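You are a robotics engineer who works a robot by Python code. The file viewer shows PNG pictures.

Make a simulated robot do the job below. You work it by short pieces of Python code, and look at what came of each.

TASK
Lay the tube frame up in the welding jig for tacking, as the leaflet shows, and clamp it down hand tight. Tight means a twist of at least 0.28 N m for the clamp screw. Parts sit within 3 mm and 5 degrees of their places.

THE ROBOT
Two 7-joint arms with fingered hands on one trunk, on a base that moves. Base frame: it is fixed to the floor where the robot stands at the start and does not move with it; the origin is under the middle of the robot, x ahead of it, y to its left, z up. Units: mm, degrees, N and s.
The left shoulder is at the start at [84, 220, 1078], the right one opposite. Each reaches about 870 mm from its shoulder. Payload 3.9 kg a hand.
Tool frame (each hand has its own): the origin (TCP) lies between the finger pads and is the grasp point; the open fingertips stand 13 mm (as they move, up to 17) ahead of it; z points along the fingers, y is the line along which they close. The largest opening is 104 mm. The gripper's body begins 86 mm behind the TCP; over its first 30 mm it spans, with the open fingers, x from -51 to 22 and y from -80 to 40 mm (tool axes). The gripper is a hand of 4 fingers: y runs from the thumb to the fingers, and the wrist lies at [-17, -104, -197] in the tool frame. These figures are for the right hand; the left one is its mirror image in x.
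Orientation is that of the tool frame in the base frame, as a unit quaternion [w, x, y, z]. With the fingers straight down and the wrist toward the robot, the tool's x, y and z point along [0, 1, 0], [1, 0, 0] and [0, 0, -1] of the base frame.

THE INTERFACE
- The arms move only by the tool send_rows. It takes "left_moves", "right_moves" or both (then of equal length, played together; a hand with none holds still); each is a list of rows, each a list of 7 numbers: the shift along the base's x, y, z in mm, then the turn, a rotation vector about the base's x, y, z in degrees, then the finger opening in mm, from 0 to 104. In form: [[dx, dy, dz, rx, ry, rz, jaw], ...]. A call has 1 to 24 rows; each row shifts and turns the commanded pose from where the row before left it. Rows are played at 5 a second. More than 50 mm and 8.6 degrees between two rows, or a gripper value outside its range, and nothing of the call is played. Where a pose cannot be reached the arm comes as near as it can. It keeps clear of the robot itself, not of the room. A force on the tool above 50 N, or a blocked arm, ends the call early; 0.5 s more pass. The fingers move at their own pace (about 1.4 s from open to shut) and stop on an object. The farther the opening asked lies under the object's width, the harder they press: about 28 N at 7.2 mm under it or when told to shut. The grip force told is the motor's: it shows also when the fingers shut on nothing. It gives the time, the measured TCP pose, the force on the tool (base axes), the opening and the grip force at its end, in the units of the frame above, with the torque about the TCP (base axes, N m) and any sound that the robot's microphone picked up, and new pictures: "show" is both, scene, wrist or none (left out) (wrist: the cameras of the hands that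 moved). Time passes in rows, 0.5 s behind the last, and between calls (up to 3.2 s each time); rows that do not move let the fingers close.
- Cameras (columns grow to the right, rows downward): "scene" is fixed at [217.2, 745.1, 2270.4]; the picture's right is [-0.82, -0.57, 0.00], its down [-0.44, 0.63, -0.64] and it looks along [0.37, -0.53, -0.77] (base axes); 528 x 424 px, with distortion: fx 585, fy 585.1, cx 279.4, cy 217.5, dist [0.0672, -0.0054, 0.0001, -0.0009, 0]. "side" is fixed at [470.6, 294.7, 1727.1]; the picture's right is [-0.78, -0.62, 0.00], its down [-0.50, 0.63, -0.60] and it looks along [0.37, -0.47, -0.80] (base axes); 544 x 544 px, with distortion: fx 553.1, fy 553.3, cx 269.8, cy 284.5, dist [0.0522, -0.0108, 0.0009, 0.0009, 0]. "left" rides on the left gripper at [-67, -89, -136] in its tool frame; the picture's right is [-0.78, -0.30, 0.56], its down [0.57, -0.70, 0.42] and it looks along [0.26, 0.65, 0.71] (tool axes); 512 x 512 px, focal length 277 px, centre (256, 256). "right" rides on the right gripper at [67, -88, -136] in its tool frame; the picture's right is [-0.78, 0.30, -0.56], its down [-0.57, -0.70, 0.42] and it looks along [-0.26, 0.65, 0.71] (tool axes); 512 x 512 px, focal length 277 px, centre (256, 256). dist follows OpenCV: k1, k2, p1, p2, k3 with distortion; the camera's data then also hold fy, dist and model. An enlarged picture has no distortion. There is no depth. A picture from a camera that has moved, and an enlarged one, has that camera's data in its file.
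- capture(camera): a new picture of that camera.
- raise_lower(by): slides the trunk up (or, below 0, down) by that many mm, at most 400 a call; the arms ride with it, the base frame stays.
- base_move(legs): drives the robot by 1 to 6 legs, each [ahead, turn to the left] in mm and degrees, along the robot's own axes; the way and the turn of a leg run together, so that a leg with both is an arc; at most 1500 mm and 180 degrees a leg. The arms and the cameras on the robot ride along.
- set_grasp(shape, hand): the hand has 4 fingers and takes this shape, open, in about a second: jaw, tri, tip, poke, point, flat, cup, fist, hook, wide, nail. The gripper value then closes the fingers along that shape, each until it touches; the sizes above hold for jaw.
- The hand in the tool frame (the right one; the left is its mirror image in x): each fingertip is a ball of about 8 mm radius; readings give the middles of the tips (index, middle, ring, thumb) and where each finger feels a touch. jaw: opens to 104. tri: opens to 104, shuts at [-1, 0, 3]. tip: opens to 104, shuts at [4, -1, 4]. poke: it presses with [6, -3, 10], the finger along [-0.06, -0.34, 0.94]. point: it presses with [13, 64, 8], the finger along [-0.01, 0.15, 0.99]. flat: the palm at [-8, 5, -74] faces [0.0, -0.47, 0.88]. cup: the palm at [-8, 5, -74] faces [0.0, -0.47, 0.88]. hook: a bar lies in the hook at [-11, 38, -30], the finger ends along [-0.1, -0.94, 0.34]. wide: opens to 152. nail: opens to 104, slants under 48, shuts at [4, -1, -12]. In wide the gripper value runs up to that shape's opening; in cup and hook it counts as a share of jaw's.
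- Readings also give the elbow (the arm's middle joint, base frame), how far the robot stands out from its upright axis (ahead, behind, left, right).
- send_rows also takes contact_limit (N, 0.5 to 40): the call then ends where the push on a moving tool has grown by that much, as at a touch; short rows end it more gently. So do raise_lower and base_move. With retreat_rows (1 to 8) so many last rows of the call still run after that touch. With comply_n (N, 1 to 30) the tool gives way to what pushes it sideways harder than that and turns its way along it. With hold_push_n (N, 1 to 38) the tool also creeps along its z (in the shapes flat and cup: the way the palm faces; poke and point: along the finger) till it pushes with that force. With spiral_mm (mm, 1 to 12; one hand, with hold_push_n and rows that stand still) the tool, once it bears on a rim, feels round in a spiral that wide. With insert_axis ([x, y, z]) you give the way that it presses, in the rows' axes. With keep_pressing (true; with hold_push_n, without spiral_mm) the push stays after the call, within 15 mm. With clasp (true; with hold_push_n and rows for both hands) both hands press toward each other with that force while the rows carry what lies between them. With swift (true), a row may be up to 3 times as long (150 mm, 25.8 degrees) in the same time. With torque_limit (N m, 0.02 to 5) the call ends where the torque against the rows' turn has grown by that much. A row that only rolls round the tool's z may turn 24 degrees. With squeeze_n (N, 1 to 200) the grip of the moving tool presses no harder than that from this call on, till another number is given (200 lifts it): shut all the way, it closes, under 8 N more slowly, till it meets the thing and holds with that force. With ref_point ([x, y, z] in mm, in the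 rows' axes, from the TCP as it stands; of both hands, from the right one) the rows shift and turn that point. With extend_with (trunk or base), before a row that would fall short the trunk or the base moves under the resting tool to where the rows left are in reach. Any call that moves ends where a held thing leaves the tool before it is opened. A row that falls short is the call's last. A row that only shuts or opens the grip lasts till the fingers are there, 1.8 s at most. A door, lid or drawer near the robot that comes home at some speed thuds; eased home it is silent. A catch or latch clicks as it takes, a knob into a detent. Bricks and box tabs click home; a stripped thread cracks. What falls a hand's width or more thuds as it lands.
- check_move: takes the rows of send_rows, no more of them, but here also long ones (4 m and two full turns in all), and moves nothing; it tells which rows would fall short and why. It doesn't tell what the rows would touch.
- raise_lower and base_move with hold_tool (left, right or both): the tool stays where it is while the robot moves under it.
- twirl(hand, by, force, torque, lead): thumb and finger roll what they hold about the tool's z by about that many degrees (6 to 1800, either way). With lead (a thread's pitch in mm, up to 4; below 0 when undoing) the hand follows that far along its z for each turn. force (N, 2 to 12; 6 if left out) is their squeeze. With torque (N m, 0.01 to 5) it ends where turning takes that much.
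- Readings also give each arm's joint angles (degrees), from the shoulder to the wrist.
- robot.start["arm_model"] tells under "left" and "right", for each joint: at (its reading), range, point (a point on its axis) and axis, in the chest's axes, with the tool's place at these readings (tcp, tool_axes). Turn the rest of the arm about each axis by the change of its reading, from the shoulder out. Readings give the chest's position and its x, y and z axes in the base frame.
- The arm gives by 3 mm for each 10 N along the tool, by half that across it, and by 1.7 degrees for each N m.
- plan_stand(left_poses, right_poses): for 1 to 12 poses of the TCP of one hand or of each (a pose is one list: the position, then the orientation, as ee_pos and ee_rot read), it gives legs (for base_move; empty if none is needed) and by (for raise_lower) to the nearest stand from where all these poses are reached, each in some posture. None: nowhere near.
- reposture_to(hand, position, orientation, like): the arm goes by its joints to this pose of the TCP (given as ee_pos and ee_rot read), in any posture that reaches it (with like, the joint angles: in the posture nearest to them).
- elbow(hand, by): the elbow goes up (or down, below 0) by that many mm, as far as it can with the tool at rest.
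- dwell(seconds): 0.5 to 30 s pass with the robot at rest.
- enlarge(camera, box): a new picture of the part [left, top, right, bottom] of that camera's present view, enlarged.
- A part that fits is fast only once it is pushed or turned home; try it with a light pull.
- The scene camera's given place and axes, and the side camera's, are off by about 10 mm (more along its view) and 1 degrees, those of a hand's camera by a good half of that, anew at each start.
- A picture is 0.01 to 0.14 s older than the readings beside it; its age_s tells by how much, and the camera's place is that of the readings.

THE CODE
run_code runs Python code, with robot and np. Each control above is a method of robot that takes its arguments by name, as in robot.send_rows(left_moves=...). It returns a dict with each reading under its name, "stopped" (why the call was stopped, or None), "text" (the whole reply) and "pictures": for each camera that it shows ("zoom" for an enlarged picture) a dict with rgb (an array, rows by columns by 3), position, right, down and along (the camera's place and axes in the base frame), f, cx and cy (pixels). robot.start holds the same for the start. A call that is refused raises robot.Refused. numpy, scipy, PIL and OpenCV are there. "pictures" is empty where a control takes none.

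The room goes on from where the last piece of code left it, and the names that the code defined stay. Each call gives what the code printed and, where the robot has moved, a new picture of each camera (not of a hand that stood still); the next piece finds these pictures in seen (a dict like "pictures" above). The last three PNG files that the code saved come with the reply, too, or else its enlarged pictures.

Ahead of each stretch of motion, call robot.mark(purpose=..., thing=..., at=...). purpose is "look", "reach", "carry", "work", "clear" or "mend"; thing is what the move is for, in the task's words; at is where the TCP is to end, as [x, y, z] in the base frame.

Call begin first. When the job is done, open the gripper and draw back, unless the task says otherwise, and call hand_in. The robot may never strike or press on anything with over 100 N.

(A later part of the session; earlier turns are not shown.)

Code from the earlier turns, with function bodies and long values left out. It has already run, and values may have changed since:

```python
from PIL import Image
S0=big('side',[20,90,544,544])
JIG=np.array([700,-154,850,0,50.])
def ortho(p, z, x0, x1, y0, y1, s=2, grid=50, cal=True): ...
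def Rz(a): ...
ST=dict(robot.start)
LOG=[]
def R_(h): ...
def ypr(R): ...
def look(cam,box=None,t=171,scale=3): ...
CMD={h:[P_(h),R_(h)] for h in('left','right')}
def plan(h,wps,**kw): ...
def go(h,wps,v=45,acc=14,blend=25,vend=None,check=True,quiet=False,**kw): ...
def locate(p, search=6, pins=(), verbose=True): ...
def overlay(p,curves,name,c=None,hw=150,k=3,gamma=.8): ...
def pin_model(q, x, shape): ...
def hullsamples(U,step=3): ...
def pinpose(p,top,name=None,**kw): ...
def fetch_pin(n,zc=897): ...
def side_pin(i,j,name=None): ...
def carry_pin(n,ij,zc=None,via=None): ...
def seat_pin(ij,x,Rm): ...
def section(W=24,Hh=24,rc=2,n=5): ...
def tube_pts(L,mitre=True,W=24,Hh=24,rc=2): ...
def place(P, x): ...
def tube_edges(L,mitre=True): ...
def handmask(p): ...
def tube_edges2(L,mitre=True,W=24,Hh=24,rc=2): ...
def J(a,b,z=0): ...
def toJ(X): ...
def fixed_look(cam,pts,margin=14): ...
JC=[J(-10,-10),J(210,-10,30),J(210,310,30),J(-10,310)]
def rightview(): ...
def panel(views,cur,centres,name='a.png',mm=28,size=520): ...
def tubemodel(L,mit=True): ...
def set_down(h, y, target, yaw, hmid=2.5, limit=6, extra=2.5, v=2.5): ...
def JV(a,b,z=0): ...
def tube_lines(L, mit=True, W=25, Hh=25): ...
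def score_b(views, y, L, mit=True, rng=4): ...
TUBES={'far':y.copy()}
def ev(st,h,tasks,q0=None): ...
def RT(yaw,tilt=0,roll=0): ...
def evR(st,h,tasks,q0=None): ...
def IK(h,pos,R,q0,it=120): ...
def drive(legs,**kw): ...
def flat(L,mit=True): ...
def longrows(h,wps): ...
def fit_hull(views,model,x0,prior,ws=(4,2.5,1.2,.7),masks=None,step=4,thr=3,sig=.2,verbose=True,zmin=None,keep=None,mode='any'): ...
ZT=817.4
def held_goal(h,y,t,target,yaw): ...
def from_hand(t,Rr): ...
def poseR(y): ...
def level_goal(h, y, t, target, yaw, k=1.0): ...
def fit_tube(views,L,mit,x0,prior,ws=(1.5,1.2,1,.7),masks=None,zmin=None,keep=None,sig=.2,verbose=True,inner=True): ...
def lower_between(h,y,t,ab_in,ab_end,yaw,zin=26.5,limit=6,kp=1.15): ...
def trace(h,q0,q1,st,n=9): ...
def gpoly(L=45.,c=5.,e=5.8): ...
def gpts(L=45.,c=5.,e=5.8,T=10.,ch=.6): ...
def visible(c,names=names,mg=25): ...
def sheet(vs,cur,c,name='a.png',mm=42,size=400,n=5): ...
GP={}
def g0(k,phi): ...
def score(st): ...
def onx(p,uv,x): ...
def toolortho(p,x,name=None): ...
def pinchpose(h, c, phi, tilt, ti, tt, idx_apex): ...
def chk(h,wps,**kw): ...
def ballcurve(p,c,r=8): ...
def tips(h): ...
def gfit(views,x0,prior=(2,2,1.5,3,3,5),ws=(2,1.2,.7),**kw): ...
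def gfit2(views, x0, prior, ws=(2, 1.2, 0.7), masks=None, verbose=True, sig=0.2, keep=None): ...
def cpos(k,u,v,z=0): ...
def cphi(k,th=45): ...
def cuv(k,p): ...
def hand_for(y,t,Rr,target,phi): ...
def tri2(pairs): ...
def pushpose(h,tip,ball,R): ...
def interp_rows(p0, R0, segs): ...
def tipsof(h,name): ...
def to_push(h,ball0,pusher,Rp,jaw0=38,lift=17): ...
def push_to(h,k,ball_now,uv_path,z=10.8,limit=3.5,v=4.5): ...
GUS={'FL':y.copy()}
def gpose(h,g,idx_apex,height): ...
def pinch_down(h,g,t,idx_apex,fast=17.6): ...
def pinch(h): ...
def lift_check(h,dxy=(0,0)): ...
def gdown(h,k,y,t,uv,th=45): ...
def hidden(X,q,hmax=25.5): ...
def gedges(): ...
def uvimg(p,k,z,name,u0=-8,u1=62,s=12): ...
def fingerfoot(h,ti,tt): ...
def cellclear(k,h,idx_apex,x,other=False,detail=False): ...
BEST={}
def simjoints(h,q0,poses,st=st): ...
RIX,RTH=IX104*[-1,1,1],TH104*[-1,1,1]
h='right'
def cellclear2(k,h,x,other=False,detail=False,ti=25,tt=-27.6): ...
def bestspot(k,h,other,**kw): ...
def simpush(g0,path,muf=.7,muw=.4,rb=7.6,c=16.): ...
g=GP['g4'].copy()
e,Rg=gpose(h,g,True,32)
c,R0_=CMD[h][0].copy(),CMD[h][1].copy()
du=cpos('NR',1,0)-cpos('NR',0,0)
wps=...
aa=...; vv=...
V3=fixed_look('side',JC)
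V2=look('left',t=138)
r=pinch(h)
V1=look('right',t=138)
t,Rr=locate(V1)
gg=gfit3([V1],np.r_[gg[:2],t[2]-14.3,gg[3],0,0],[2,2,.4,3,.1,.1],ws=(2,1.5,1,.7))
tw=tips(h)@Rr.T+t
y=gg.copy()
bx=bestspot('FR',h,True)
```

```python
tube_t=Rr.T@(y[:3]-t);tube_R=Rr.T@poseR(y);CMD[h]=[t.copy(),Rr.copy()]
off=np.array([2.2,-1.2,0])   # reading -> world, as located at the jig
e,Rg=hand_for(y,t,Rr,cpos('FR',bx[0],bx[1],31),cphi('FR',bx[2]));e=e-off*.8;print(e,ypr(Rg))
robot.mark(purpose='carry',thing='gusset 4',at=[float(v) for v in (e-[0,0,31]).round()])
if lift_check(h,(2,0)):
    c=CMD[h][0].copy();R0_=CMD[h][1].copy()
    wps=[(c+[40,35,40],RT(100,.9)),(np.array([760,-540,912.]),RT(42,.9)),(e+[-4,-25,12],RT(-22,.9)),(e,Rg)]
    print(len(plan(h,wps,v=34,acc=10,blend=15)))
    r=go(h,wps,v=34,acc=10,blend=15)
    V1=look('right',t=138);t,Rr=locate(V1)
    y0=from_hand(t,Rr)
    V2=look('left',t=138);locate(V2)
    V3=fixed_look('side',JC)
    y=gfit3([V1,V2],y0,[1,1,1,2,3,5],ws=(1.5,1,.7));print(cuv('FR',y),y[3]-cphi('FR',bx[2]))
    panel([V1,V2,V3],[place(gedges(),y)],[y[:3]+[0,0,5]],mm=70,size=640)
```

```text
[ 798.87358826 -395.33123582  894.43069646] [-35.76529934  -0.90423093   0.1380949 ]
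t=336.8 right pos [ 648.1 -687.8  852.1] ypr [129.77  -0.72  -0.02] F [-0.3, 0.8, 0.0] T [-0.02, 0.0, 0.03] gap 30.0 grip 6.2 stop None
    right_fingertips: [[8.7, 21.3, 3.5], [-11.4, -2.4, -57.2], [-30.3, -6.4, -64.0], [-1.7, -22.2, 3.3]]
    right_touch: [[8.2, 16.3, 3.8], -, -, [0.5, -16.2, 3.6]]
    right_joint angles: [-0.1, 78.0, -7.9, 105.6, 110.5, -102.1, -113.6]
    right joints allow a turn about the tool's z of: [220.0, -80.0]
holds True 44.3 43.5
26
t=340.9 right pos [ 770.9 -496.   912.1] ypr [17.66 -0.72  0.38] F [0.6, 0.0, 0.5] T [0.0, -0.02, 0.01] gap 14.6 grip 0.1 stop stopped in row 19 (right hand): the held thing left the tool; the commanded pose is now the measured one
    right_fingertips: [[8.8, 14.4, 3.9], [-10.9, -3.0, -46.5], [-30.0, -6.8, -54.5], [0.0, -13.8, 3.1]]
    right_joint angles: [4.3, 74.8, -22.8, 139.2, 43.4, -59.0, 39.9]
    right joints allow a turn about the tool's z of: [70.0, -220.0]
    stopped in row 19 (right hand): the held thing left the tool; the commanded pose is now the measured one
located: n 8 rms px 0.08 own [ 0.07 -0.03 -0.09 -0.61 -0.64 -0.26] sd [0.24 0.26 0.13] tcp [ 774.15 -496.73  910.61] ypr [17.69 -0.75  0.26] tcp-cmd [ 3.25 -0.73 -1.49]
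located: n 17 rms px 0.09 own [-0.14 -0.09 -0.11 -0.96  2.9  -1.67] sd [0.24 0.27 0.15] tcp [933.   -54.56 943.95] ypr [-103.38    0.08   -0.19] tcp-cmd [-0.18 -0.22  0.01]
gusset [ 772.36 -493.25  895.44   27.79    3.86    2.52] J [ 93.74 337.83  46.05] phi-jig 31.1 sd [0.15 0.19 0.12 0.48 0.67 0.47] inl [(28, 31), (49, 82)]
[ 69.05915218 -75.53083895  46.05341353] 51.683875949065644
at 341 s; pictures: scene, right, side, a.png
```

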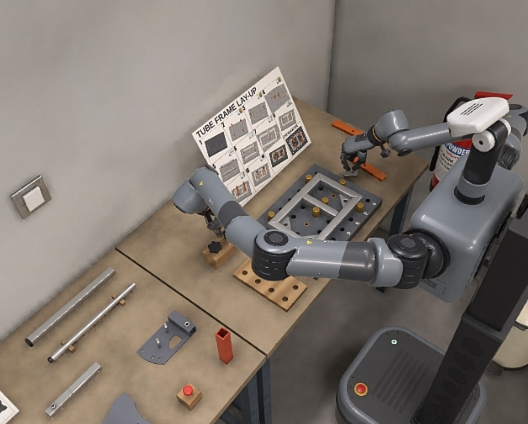

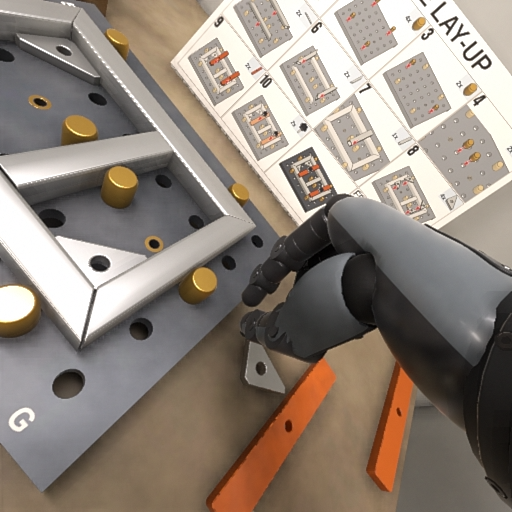

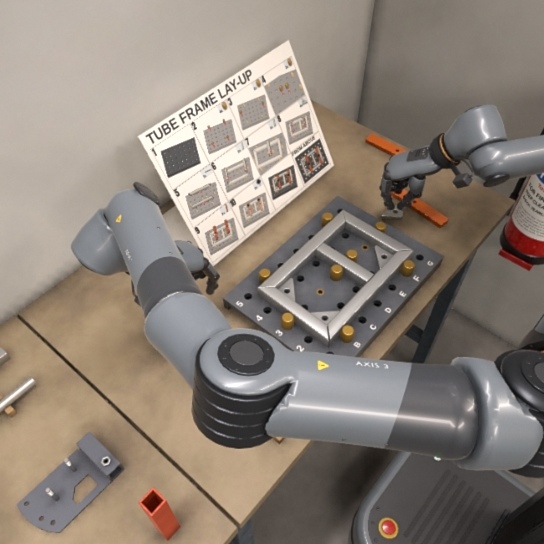

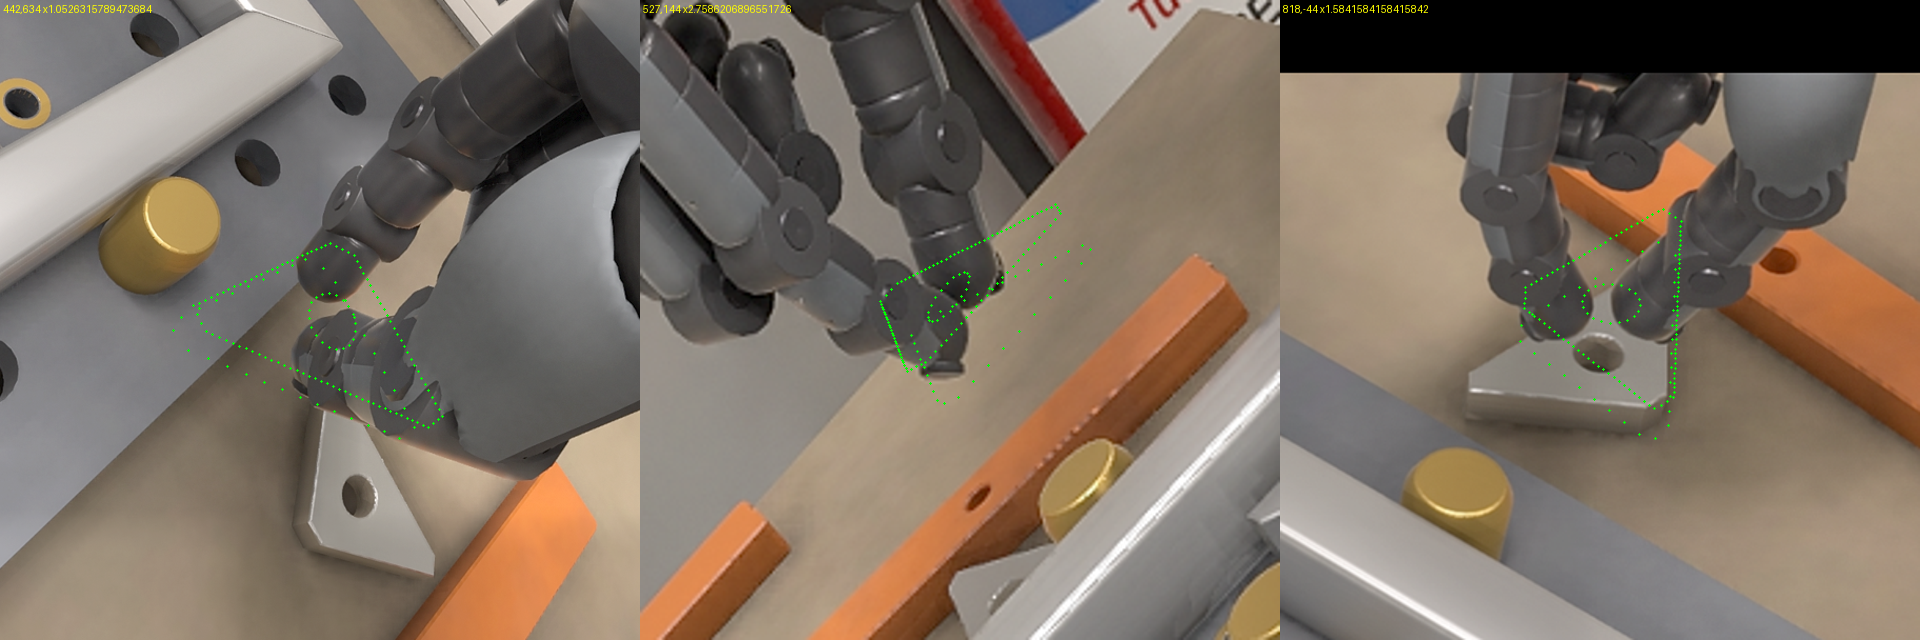

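```python
RD=V1
SD=fixed_look('side',[[650,-500,817],[1000,-500,817],[650,-760,817],[1000,-760,817]])
W=Image.new('RGB',(1600,1000));W.paste(ortho(RD,827.5,680,880,-660,-500,5,20),(0,0));W.paste(ortho(S0,827.5,680,880,-660,-500,5,20),(800,0));W.save('a.png')
Image.fromarray(SD['rgb']).save('b.png')
print(r['text'][-600:]);print(ST['right_fingertips'])
```

```text
3.9], [-10.9, -3.0, -46.5], [-30.0, -6.8, -54.5], [0.0, -13.8, 3.1]]
right_joint angles: [4.3, 74.8, -22.8, 139.2, 43.4, -59.0, 39.9]
right_elbow: [397.8, -754.7, 1098.2]
right joints allow a turn about the tool's z of: [70.0, -220.0]
trunk travel left (down, up): [-634.0, 306.0]
robot x, y, heading: [309.8, -250.1, -3.3]
stands out: [688.0, 236.0, 473.0, 574.0]
chest position: [310.8, -253.9, 1181.5]
chest axes: [[0.9985, -0.0542, 0.0006], [0.0542, 0.9985, 0.0009], [-0.0007, -0.0008, 1.0]]
stopped in row 19 (right hand): the held thing left the tool; the commanded pose is now the measured one
[[8.8, 14.4, 3.9], [-10.9, -3.0, -46.5], [-30.0, -6.8, -54.5], [0.0, -13.8, 3.1]]
at 341 s; pictures: a.png, b.png
```

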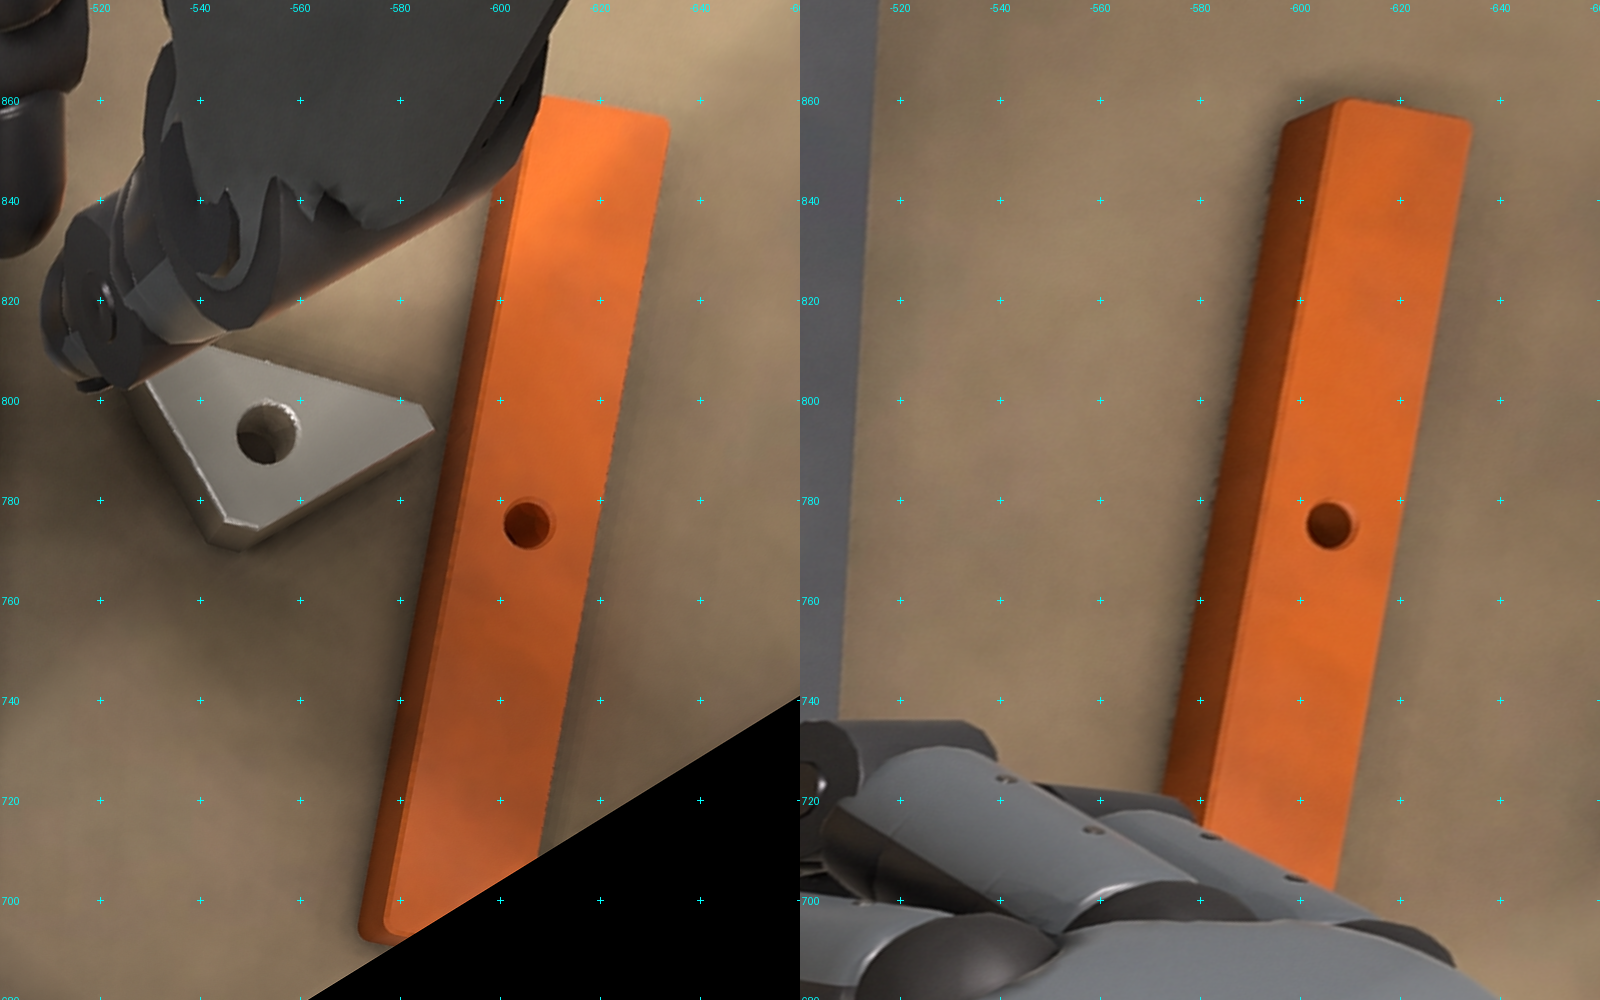

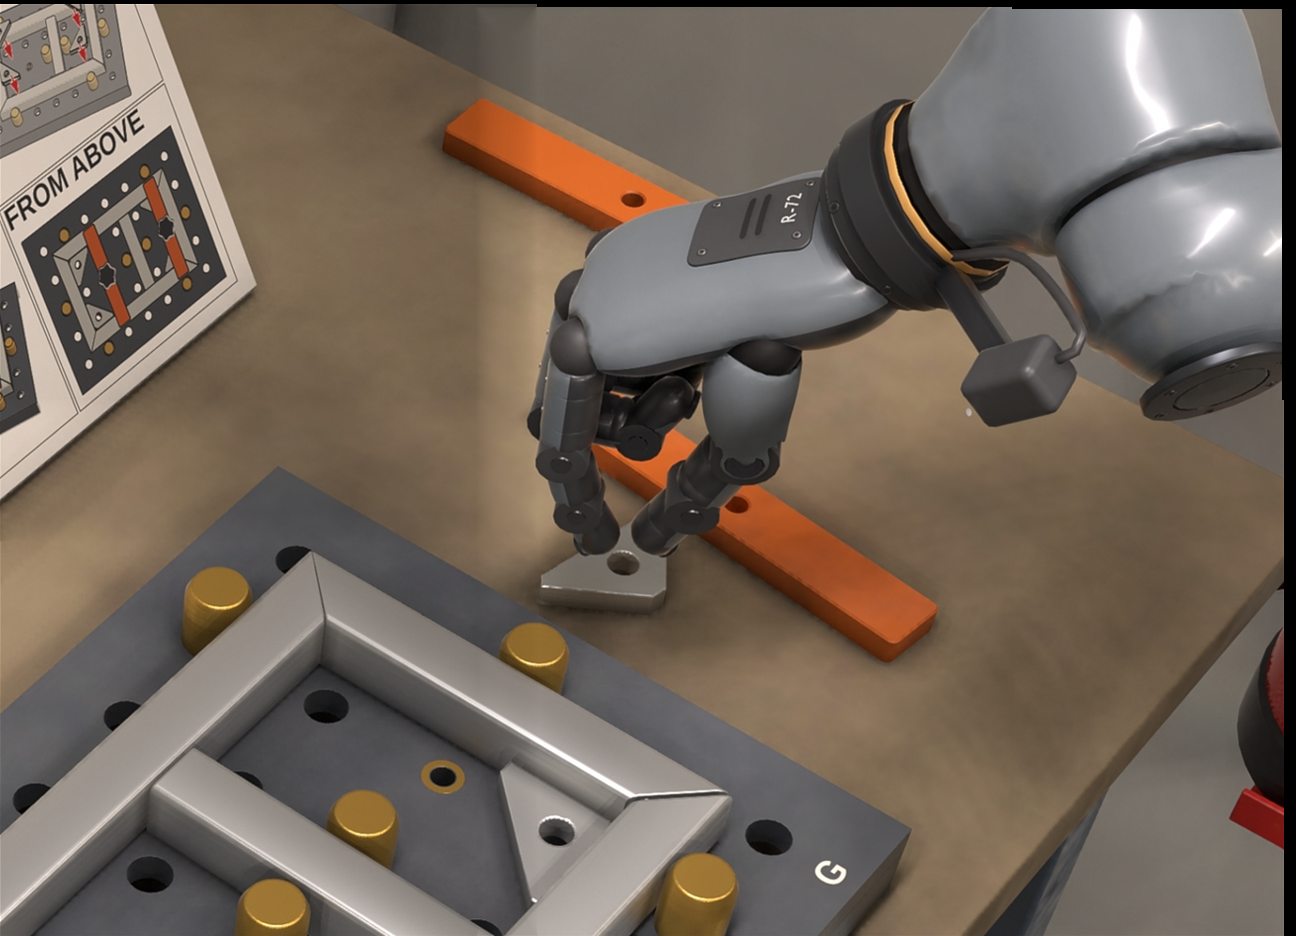

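```python
g=gfit3([RD,SD],np.r_[791.5,-552.7,ZT,164,0,0],[2,2,.2,3,.1,.1],ws=(2,1.5,1,.7))[:4];g[2]=ZT
def gpose(h,g,idx_apex,height,tilt=1.3):
    s=np.array([1,1,1]) if h=='left' else np.array([-1,1,1])
    xy,R=pinchpose(h,g,g[3],tilt,np.array([-8.9,23,4.3])*s,np.array([.1,-25.0,2.8])*s,idx_apex)
    return np.r_[xy,g[2]+height],R
e,Rg=gpose(h,g,False,32);print(e,ypr(Rg))
gF=np.r_[cpos('FR',*BEST['FR',False][:2]),cphi('FR',BEST['FR',False][2])]
PO=[('hover',e,Rg),('down',e-[0,0,18],Rg)]
for ph in (45,90,135,172):
    PO.append(('turn%d'%ph,*gpose(h,np.r_[g[:3]+[0,4,0],g[3]+ph],False,18)))
PO+=[('up',*gpose(h,np.r_[800,-520,ZT,gF[3]],False,85)),('FRh',*gpose(h,gF,False,46)),('FR',*gpose(h,gF,False,15))]
for yw in (150,):
    PO+=[('push0',pushpose(h,RIX,cpos('FR',71,37,11),RT(yw,-14)),RT(yw,-14)),('push1',pushpose(h,RIX,cpos('FR',36,27,11),RT(yw,-14)),RT(yw,-14))]
PO+=[('up',np.array([820,-480,925.]),RT(120)),('b1',np.array([773,-603,836.]),RT(80))]
_=simjoints(h,ST['right_joint angles'],PO)
CMD[h]=[t.copy(),Rr.copy()]
print(robot.check_move(right_moves=longrows(h,[(p_,R__) for n,p_,R__ in PO]))['text'][:500])
```

```text
gusset [ 790.54 -552.63  817.31  164.38    0.04    0.02] J [115.3  396.07 -32.08] phi-jig 167.7 sd [0.1  0.16 0.16 0.25 0.1  0.1 ] inl [(67, 75), (115, 156)]
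[ 789.41868309 -556.98139416  849.4       ] [-26.2395368  -1.3         0.       ]
hover [  4  60 -31 129  14 -80  75] err 0.0 min|J6| 60 margin 5 elbow [ 396. -720. 1020.]
down [  4  59 -33 127  12 -78  76] err 0.0 min|J6| 78 margin 16 elbow [ 394. -716. 1015.]
turn45 [  4  78 -32 126  43 -41  34] err 0.0 min|J6| 41 margin 16 elbow [ 389. -758. 1105.]
turn90 [ 21  79 -36 112 101 -49 -44] err 0.0 min|J6| 35 margin 18 elbow [ 437. -755. 1123.]
turn135 [ 36  64 -39  93 110 -84 -86] err 0.0 min|J6| 51 margin 31 elbow [ 507. -721. 1090.]
turn172 [  46   56  -47   85  105 -105 -113] err 0.0 min|J6| 85 margin 10 elbow [ 557. -686. 1086.]
up [  51   56  -44   89  111 -108 -104] err 0.0 min|J6| 105 margin 7 elbow [ 568. -685. 1107.]
FRh [  56   43  -48   90  108 -102  -91] err 0.0 min|J6| 102 margin 7 elbow [ 609. -631. 1087.]
FR [  54   42  -50   88  105 -100  -94] err 0.0 min|J6| 100 margin 14 elbow [ 606. -626. 1076.]
push0 [ 57  44 -54  95  94 -98 -95] err 0.0 min|J6| 98 margin 15 elbow [ 611. -631. 1093.]
push1 [  60   41  -54   85   94  -99 -100] err 0.0 min|J6| 99 margin 16 elbow [ 624. -614. 1099.]
up [ 49  58 -40  94 111 -95 -80] err 0.0 min|J6| 95 margin 16 elbow [ 560. -693. 1108.]
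b1 [ 21  79 -31 103 113 -64 -69] err 0.0 min|J6| 64 margin 21 elbow [ 435. -756. 1125.]
every row is in reach
right fingertips at the last pose, as now bent (base frame): [[765.0, -592.0, 834.0], [781.0, -607.0, 883.0], [799.0, -614.0, 892.0], [769.0, -612.0, 835.0]]
at 341 s; pictures: scene, side
```

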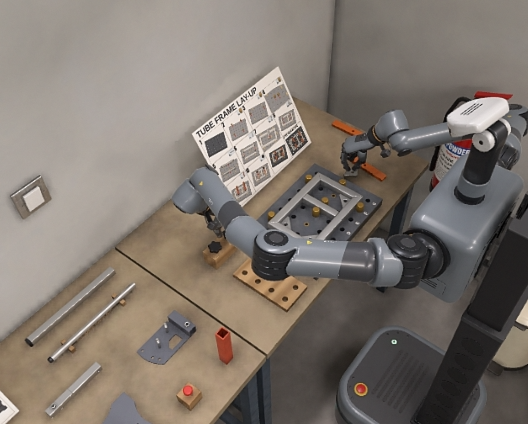

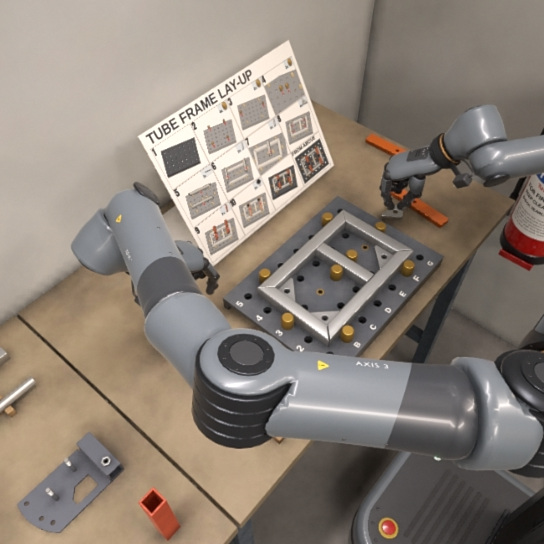

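```python
p=robot.capture(camera='side')['pictures']['side'];Image.fromarray(p['rgb']).resize((1088,1088),Image.LANCZOS).save('a.png')
p=robot.capture(camera='right')['pictures']['right'];Image.fromarray(p['rgb']).resize((1024,1024),Image.LANCZOS).save('b.png')
p=robot.capture(camera='left')['pictures']['left'];Image.fromarray(p['rgb']).resize((1024,1024),Image.LANCZOS).save('c.png')
```

```text
at 341 s; pictures: a.png, b.png, c.png
```

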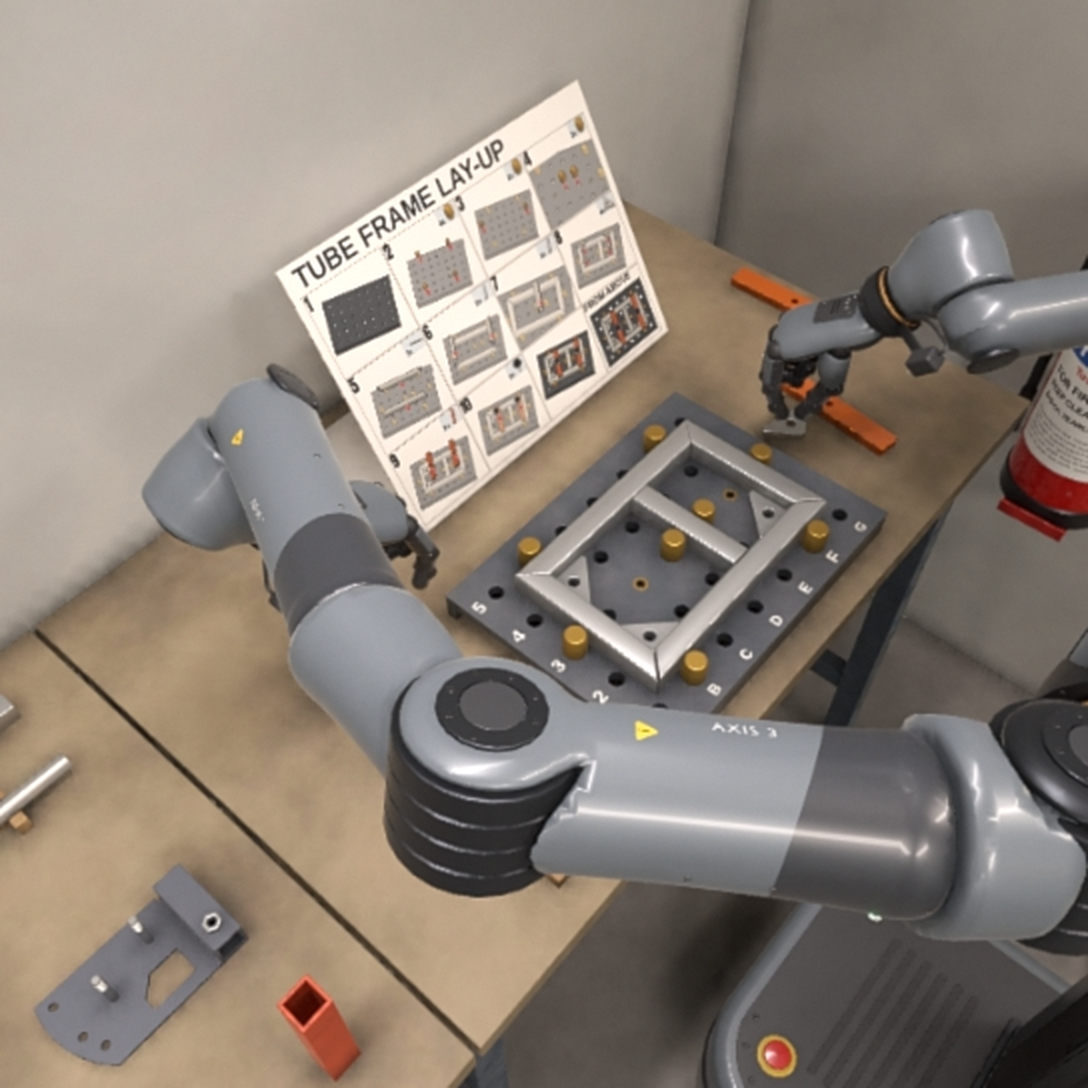

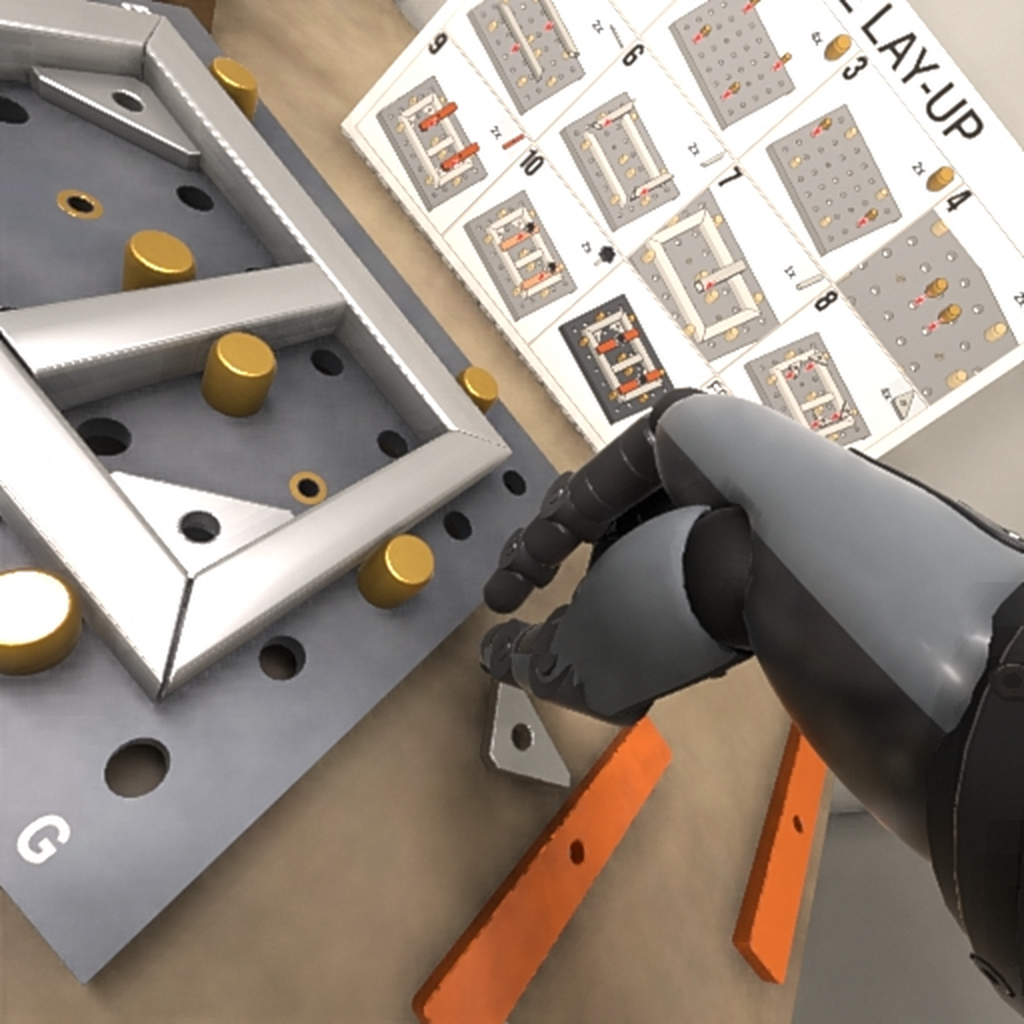

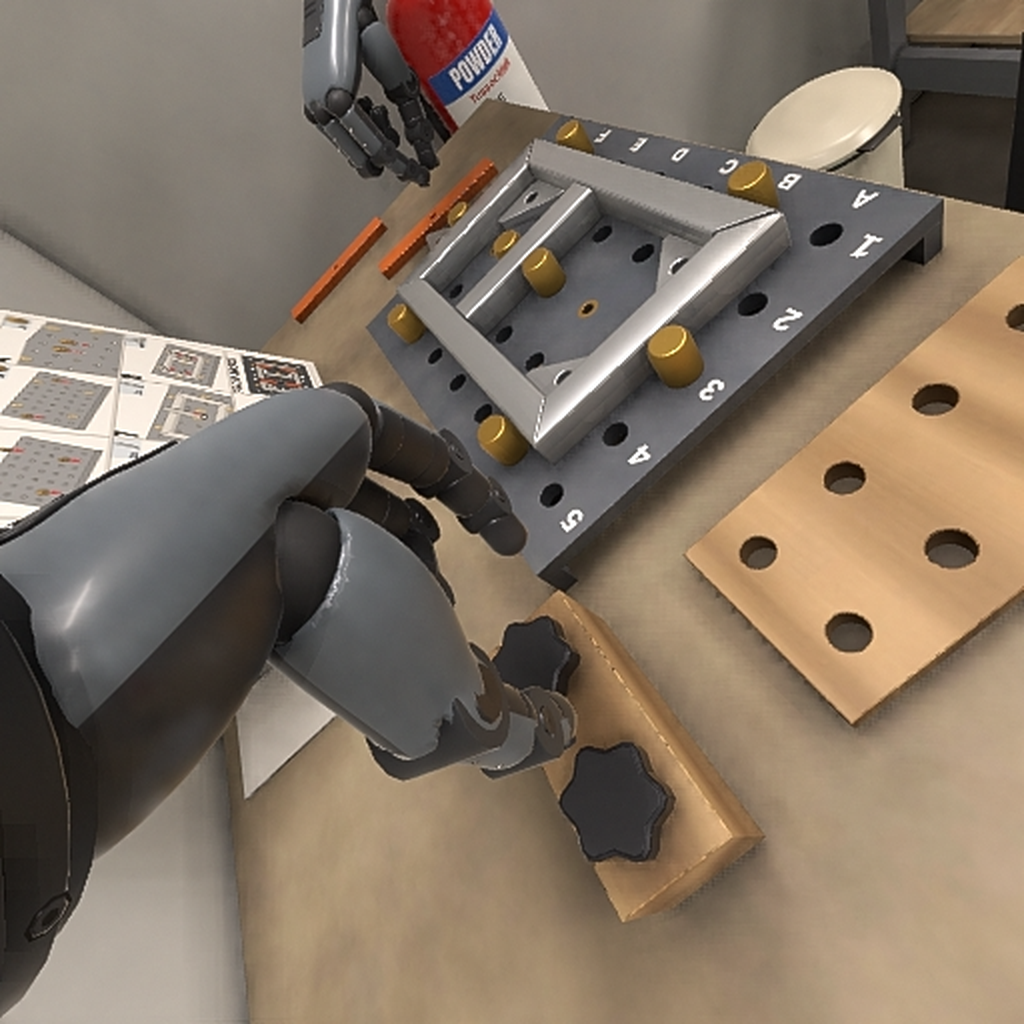

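```python
h='right'
e,Rg=gpose(h,g,False,32)
print(e,ypr(Rg))
robot.mark(purpose='mend',thing='dropped gusset',at=[float(v) for v in e-[0,0,17]])
c=CMD[h][0]
mid=np.r_[e[0]-3,e[1]+6,c[2]-22]
r=go(h,[(mid,Rg,39),(e,Rg,39)],v=22,acc=8,vend=4,blend=22)
V=look('right',t=138);out=locate(V);print(out)
```

```text
[ 789.41868309 -556.98139416  849.4       ] [-26.2395368  -1.3         0.       ]
t=344.1 right pos [ 788.6 -555.3  851.8] ypr [-25.74  -1.3    0.13] F [0.2, 0.4, 0.3] T [0.0, -0.01, 0.02] gap 38.3 grip 0.0 stop None
    right_fingertips: [[9.0, 26.7, 4.1], [-10.8, -2.6, -45.5], [-30.0, -6.8, -54.5], [-0.6, -28.2, 3.2]]
    right_joint angles: [3.8, 60.6, -32.1, 129.6, 13.3, -79.3, 76.6]
    right joints allow a turn about the tool's z of: [40.0, -250.0]
located: n 3 rms px 0.21 own [-0.09  0.03  0.12 -2.68 -0.14 -1.47] sd [0.21 0.29 0.14] tcp [ 789.41 -556.63  849.59] ypr [-25.84  -1.43   0.  ] tcp-cmd [-0.01  0.35  0.19]
(array([ 789.41163873, -556.63426036,  849.58610392]), array([[ 0.4359026 ,  0.89971457,  0.02241898],
       [ 0.89999385, -0.4357684 , -0.01081545],
       [ 0.00003866,  0.02489143, -0.99969016]]))
at 344 s; pictures: scene, right, side, 3865_zoom.png, 3866_zoom.png, 3867_zoom.png
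```

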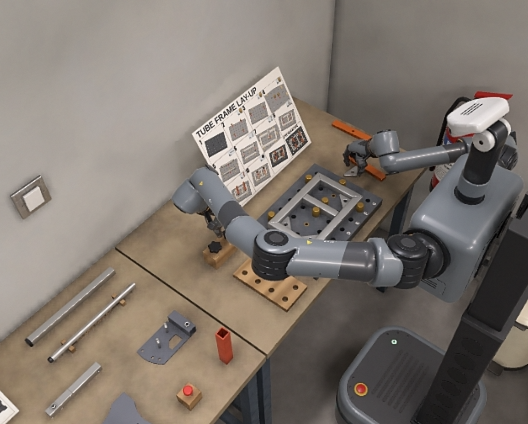

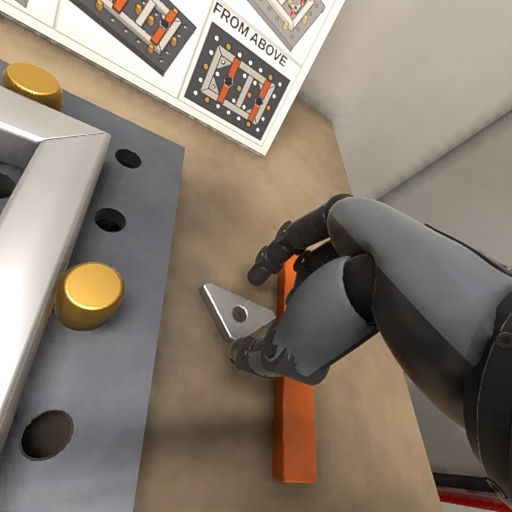

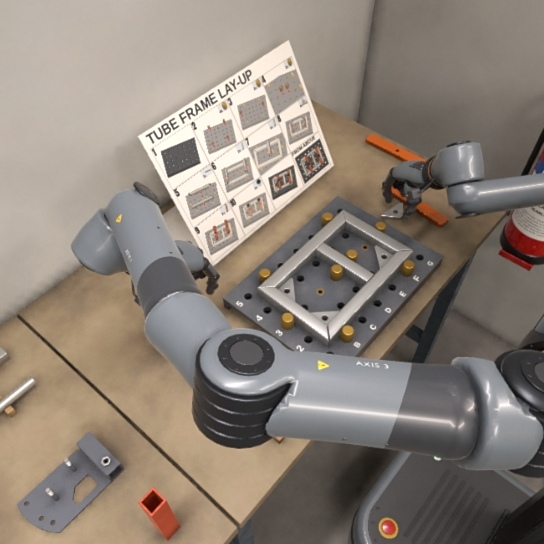

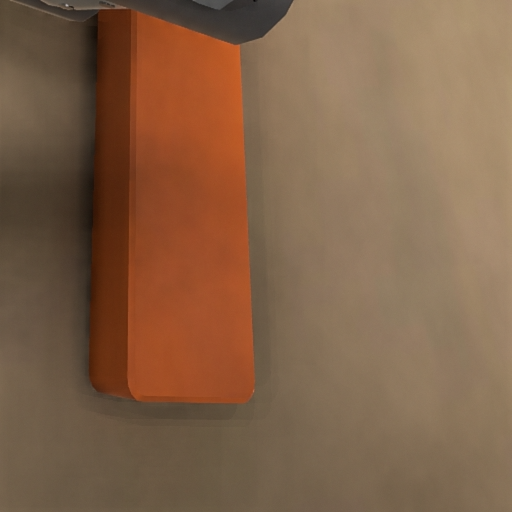

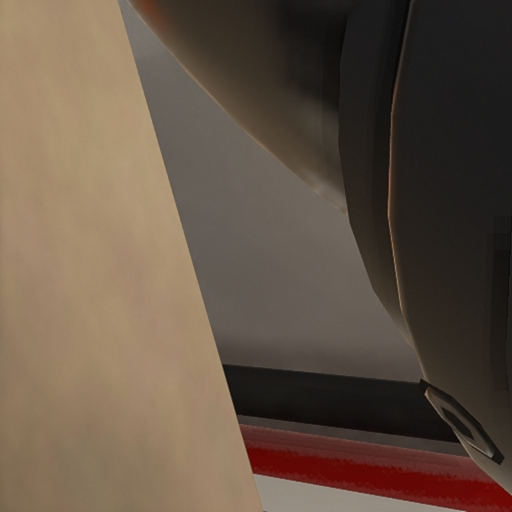

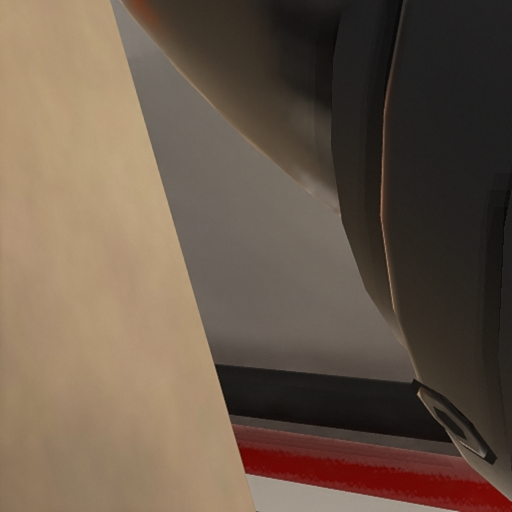

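```python
t,Rr=out;RG5=V
x0=np.r_[g,0,0]
o=gfit3([V],x0,np.array([2,2,.2,5,.2,.2]))
print(o)
gg=o if isinstance(o,np.ndarray) else o[0]
tp=tips(h)
panel([V],[place(gedges(),gg[:4]),ballcurve(V,t+Rr@tp[0]),ballcurve(V,t+Rr@tp[3])],[gg[:3]+[0,0,12]],mm=45,size=900)
```

```text
gusset [ 791.39 -552.08  817.48  165.32    0.06    0.06] J [116.11 395.47 -31.92] phi-jig 168.6 sd [0.13 0.17 0.2  0.29 0.19 0.2 ] inl [(123, 132)]
[ 791.3868644  -552.07553315  817.4750034   165.32072421    0.05983227    0.06177104]
at 344 s; pictures: a.png
```

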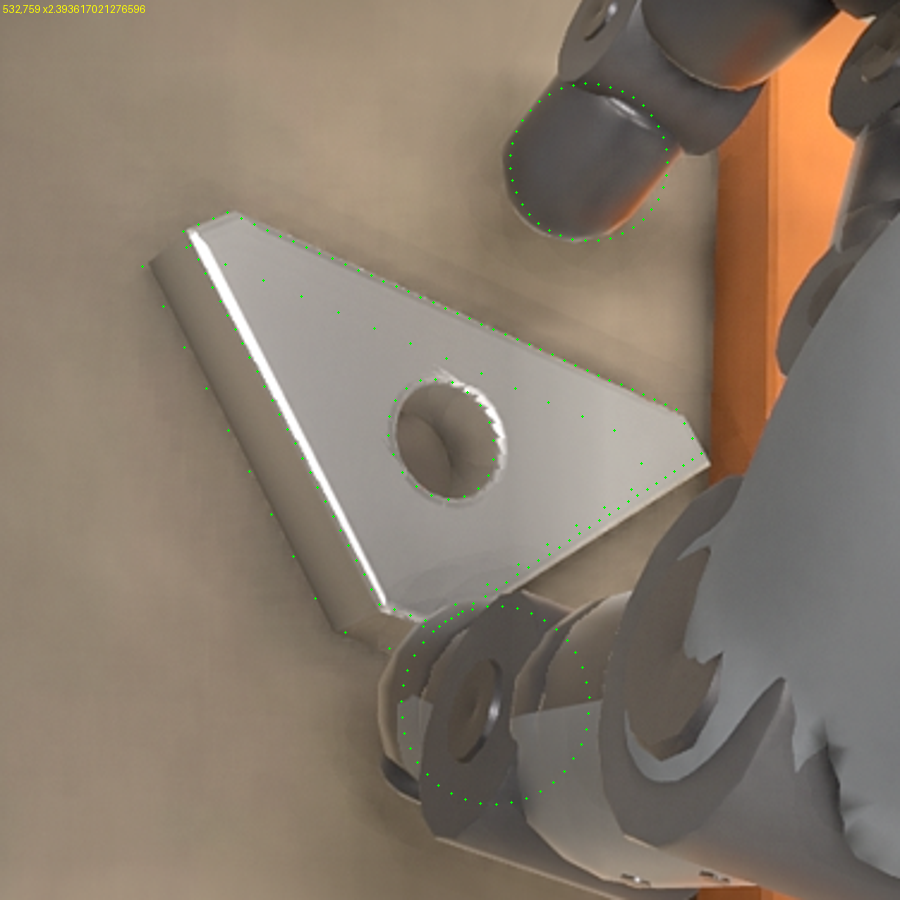

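```python
g=gg[:4].copy();g[2]=ZT
CMD[h][1]=Rr.copy()
r=pinch_down(h,g,t,False)
print(ST['right_touch'])
```

```text
t=347.3 right pos [ 788.9 -554.6  834.6] ypr [-25.74  -1.3    0.13] F [-1.1, -0.4, 0.6] T [0.02, 0.03, 0.02] gap 39.1 grip 0.0 stop stopped in row 7 (right hand): the force on the tool changed by as much as was asked; the commanded pose now lies on the row's line, as far along as the tool got
    right_fingertips: [[9.0, 26.7, 4.1], [-10.8, -2.6, -45.5], [-30.0, -6.8, -54.5], [-0.6, -28.2, 3.2]]
    right_joint angles: [3.7, 60.3, -34.2, 127.6, 11.5, -77.1, 77.7]
    right joints allow a turn about the tool's z of: [50.0, -250.0]
    stopped in row 7 (right hand): the force on the tool changed by as much as was asked; the commanded pose now lies on the row's line, as far along as the tool got
[[8.2, 16.3, 3.8], None, None, [0.5, -16.2, 3.6]]
at 347 s; pictures: scene, right, side
```

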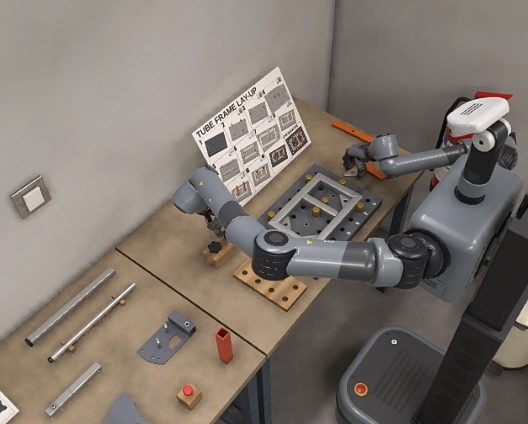

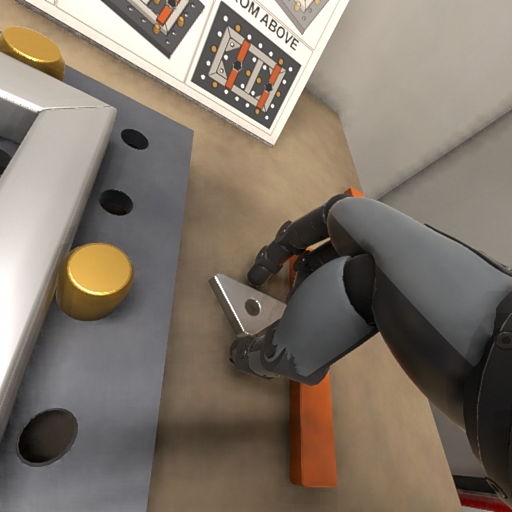

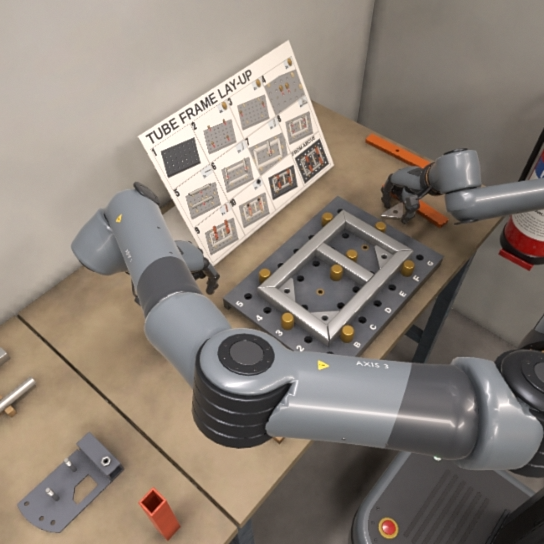

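```python
for L in LOG:
    if 'time_s' in L and L['time_s']>255:
        hh='right'
        if L.get('right_shape')=='tip':
            tp=np.array(L['right_fingertips'])
            print(L['time_s'],L['right_ee_pos'],'F',L['right_ft_force'],'gap',L['right_finger_gap'],'grip',L['right_grasp_force'],'tips',tp[0],tp[3],'touch',L.get('right_touch'),(L['stopped'] or '')[:60])
V=look('right',t=138);t,Rr=locate(V)
print(t[2]-ZT, CMD[h][0])
```

```text
302.9 [701.8, -695.7, 926.9] F [-0.6, -0.6, 0.0] gap 96.3 grip 0.0 tips [11.9 58.5  2.8] [  0.4 -59.1   1.4] touch None 
306.1 [736.1, -701.3, 852.3] F [0.4, -0.4, 0.0] gap 37.7 grip 0.1 tips [ 9.6 26.1  4. ] [ -0.3 -27.3   2.7] touch None 
307.6 [737.2, -704.2, 836.8] F [-0.7, -0.4, 0.7] gap 37.7 grip 0.0 tips [ 9.6 26.1  4. ] [ -0.3 -27.3   2.7] touch None 
309.5 [736.9, -704.3, 834.0] F [1.6, -0.7, 0.2] gap 38.4 grip 0.1 tips [ 9.6 26.1  4. ] [ -0.3 -27.3   2.7] touch [None, None, None, [3.7, -31.7, 13.2]] stopped in row 7 (right hand): the force on the tool changed
310.8 [736.7, -704.4, 833.8] F [-0.4, -0.1, -0.4] gap 28.6 grip 6.5 tips [ 9.1 20.4  4. ] [ -0.7 -23.8   3.5] touch [[8.2, 15.3, 3.8], None, None, [0.9, -18.0, 2.8]] 
311.8 [737.1, -702.9, 849.8] F [0.7, -0.6, -0.8] gap 27.7 grip 5.7 tips [ 9.1 20.4  4. ] [ -0.7 -23.7   2.7] touch [[8.1, 15.5, 4.1], None, None, [0.7, -16.8, 2.5]] 
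314.9 [766.9, -391.3, 895.7] F [-0.5, 0.2, -0.2] gap 27.6 grip 5.9 tips [ 9.1 20.4  4. ] [ -0.7 -23.7   2.7] touch [[8.1, 15.0, 3.5], None, None, [0.4, -18.0, 5.2]] 
316.9 [766.2, -391.7, 867.0] F [0.1, -0.5, -1.0] gap 27.7 grip 5.9 tips [ 9.1 20.4  4. ] [ -0.7 -23.7   2.7] touch [[8.2, 15.0, 4.7], None, None, [0.6, -17.7, 5.1]] 
318.4 [765.7, -390.8, 866.0] F [0.1, 1.3, 0.2] gap 27.8 grip 6.0 tips [ 9.1 20.4  4. ] [ -0.7 -23.7   2.7] touch [[8.0, 15.0, 4.4], None, None, [1.0, -18.4, 3.6]] stopped in row 5 (right hand): the force on the tool changed
319.9 [765.7, -390.9, 865.7] F [-0.6, 0.3, -1.1] gap 34.9 grip 0.0 tips [ 9.6 25.2  4.9] [  0.5 -27.4   3. ] touch None 
322.9 [737.2, -400.4, 876.9] F [0.4, 0.9, 1.1] gap 103.9 grip 0.0 tips [11.8 58.   3.7] [ -0.2 -59.5   1.5] touch None 
325.8 [704.4, -408.3, 880.1] F [2.7, 1.8, 0.0] gap 97.3 grip 0.1 tips [12.4 53.2  3.9] [ -0.2 -59.5   1.5] touch [[8.7, 48.8, 6.2], None, None, None] 
331.4 [645.8, -688.8, 852.1] F [0.2, -0.3, -0.6] gap 39.8 grip 0.0 tips [ 8.7 26.5  4.4] [  0.  -28.1   3.3] touch None 
332.7 [647.2, -688.9, 835.6] F [0.8, -0.2, 0.1] gap 39.8 grip 0.1 tips [ 8.7 26.5  4.4] [  0.  -28.1   3.3] touch None 
334.5 [647.3, -687.3, 833.1] F [-0.7, 0.5, 1.2] gap 39.8 grip 0.0 tips [ 8.7 26.5  4.4] [  0.  -28.1   3.3] touch [None, None, None, [4.0, -31.8, 12.9]] stopped in row 6 (right hand): the force on the tool changed
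335.8 [647.4, -687.4, 832.8] F [-0.2, -0.4, -0.6] gap 31.6 grip 6.5 tips [ 8.7 21.3  3.5] [  0.1 -23.    1.9] touch [[8.0, 15.4, 3.5], None, None, [0.7, -17.9, 4.5]] 
336.8 [648.1, -687.8, 852.1] F [-0.3, 0.8, 0.0] gap 30.0 grip 6.2 tips [ 8.7 21.3  3.5] [ -1.7 -22.2   3.3] touch [[8.2, 16.3, 3.8], None, None, [0.5, -16.2, 3.6]] 
340.9 [770.9, -496.0, 912.1] F [0.6, 0.0, 0.5] gap 14.6 grip 0.1 tips [ 8.8 14.4  3.9] [  0.  -13.8   3.1] touch None stopped in row 19 (right hand): the held thing left the tool
344.1 [788.6, -555.3, 851.8] F [0.2, 0.4, 0.3] gap 38.3 grip 0.0 tips [ 9.  26.7  4.1] [ -0.6 -28.2   3.2] touch None 
345.4 [788.1, -555.1, 837.5] F [-1.0, -0.5, -0.8] gap 38.3 grip 0.0 tips [ 9.  26.7  4.1] [ -0.6 -28.2   3.2] touch None 
347.3 [788.9, -554.6, 834.6] F [-1.1, -0.4, 0.6] gap 39.1 grip 0.0 tips [ 9.  26.7  4.1] [ -0.6 -28.2   3.2] touch None stopped in row 7 (right hand): the force on the tool changed
located: n 3 rms px 0.21 own [-0.07  0.04  0.12 -2.06 -0.31 -2.12] sd [0.19 0.25 0.12] tcp [ 789.69 -556.81  832.45] ypr [-25.84  -1.39  -0.04] tcp-cmd [ 0.79 -2.21 -2.15]
15.047995332808455 [ 788.9 -554.6  834.6]
at 347 s; pictures: 3897_zoom.png, 3898_zoom.png, 3899_zoom.png
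```

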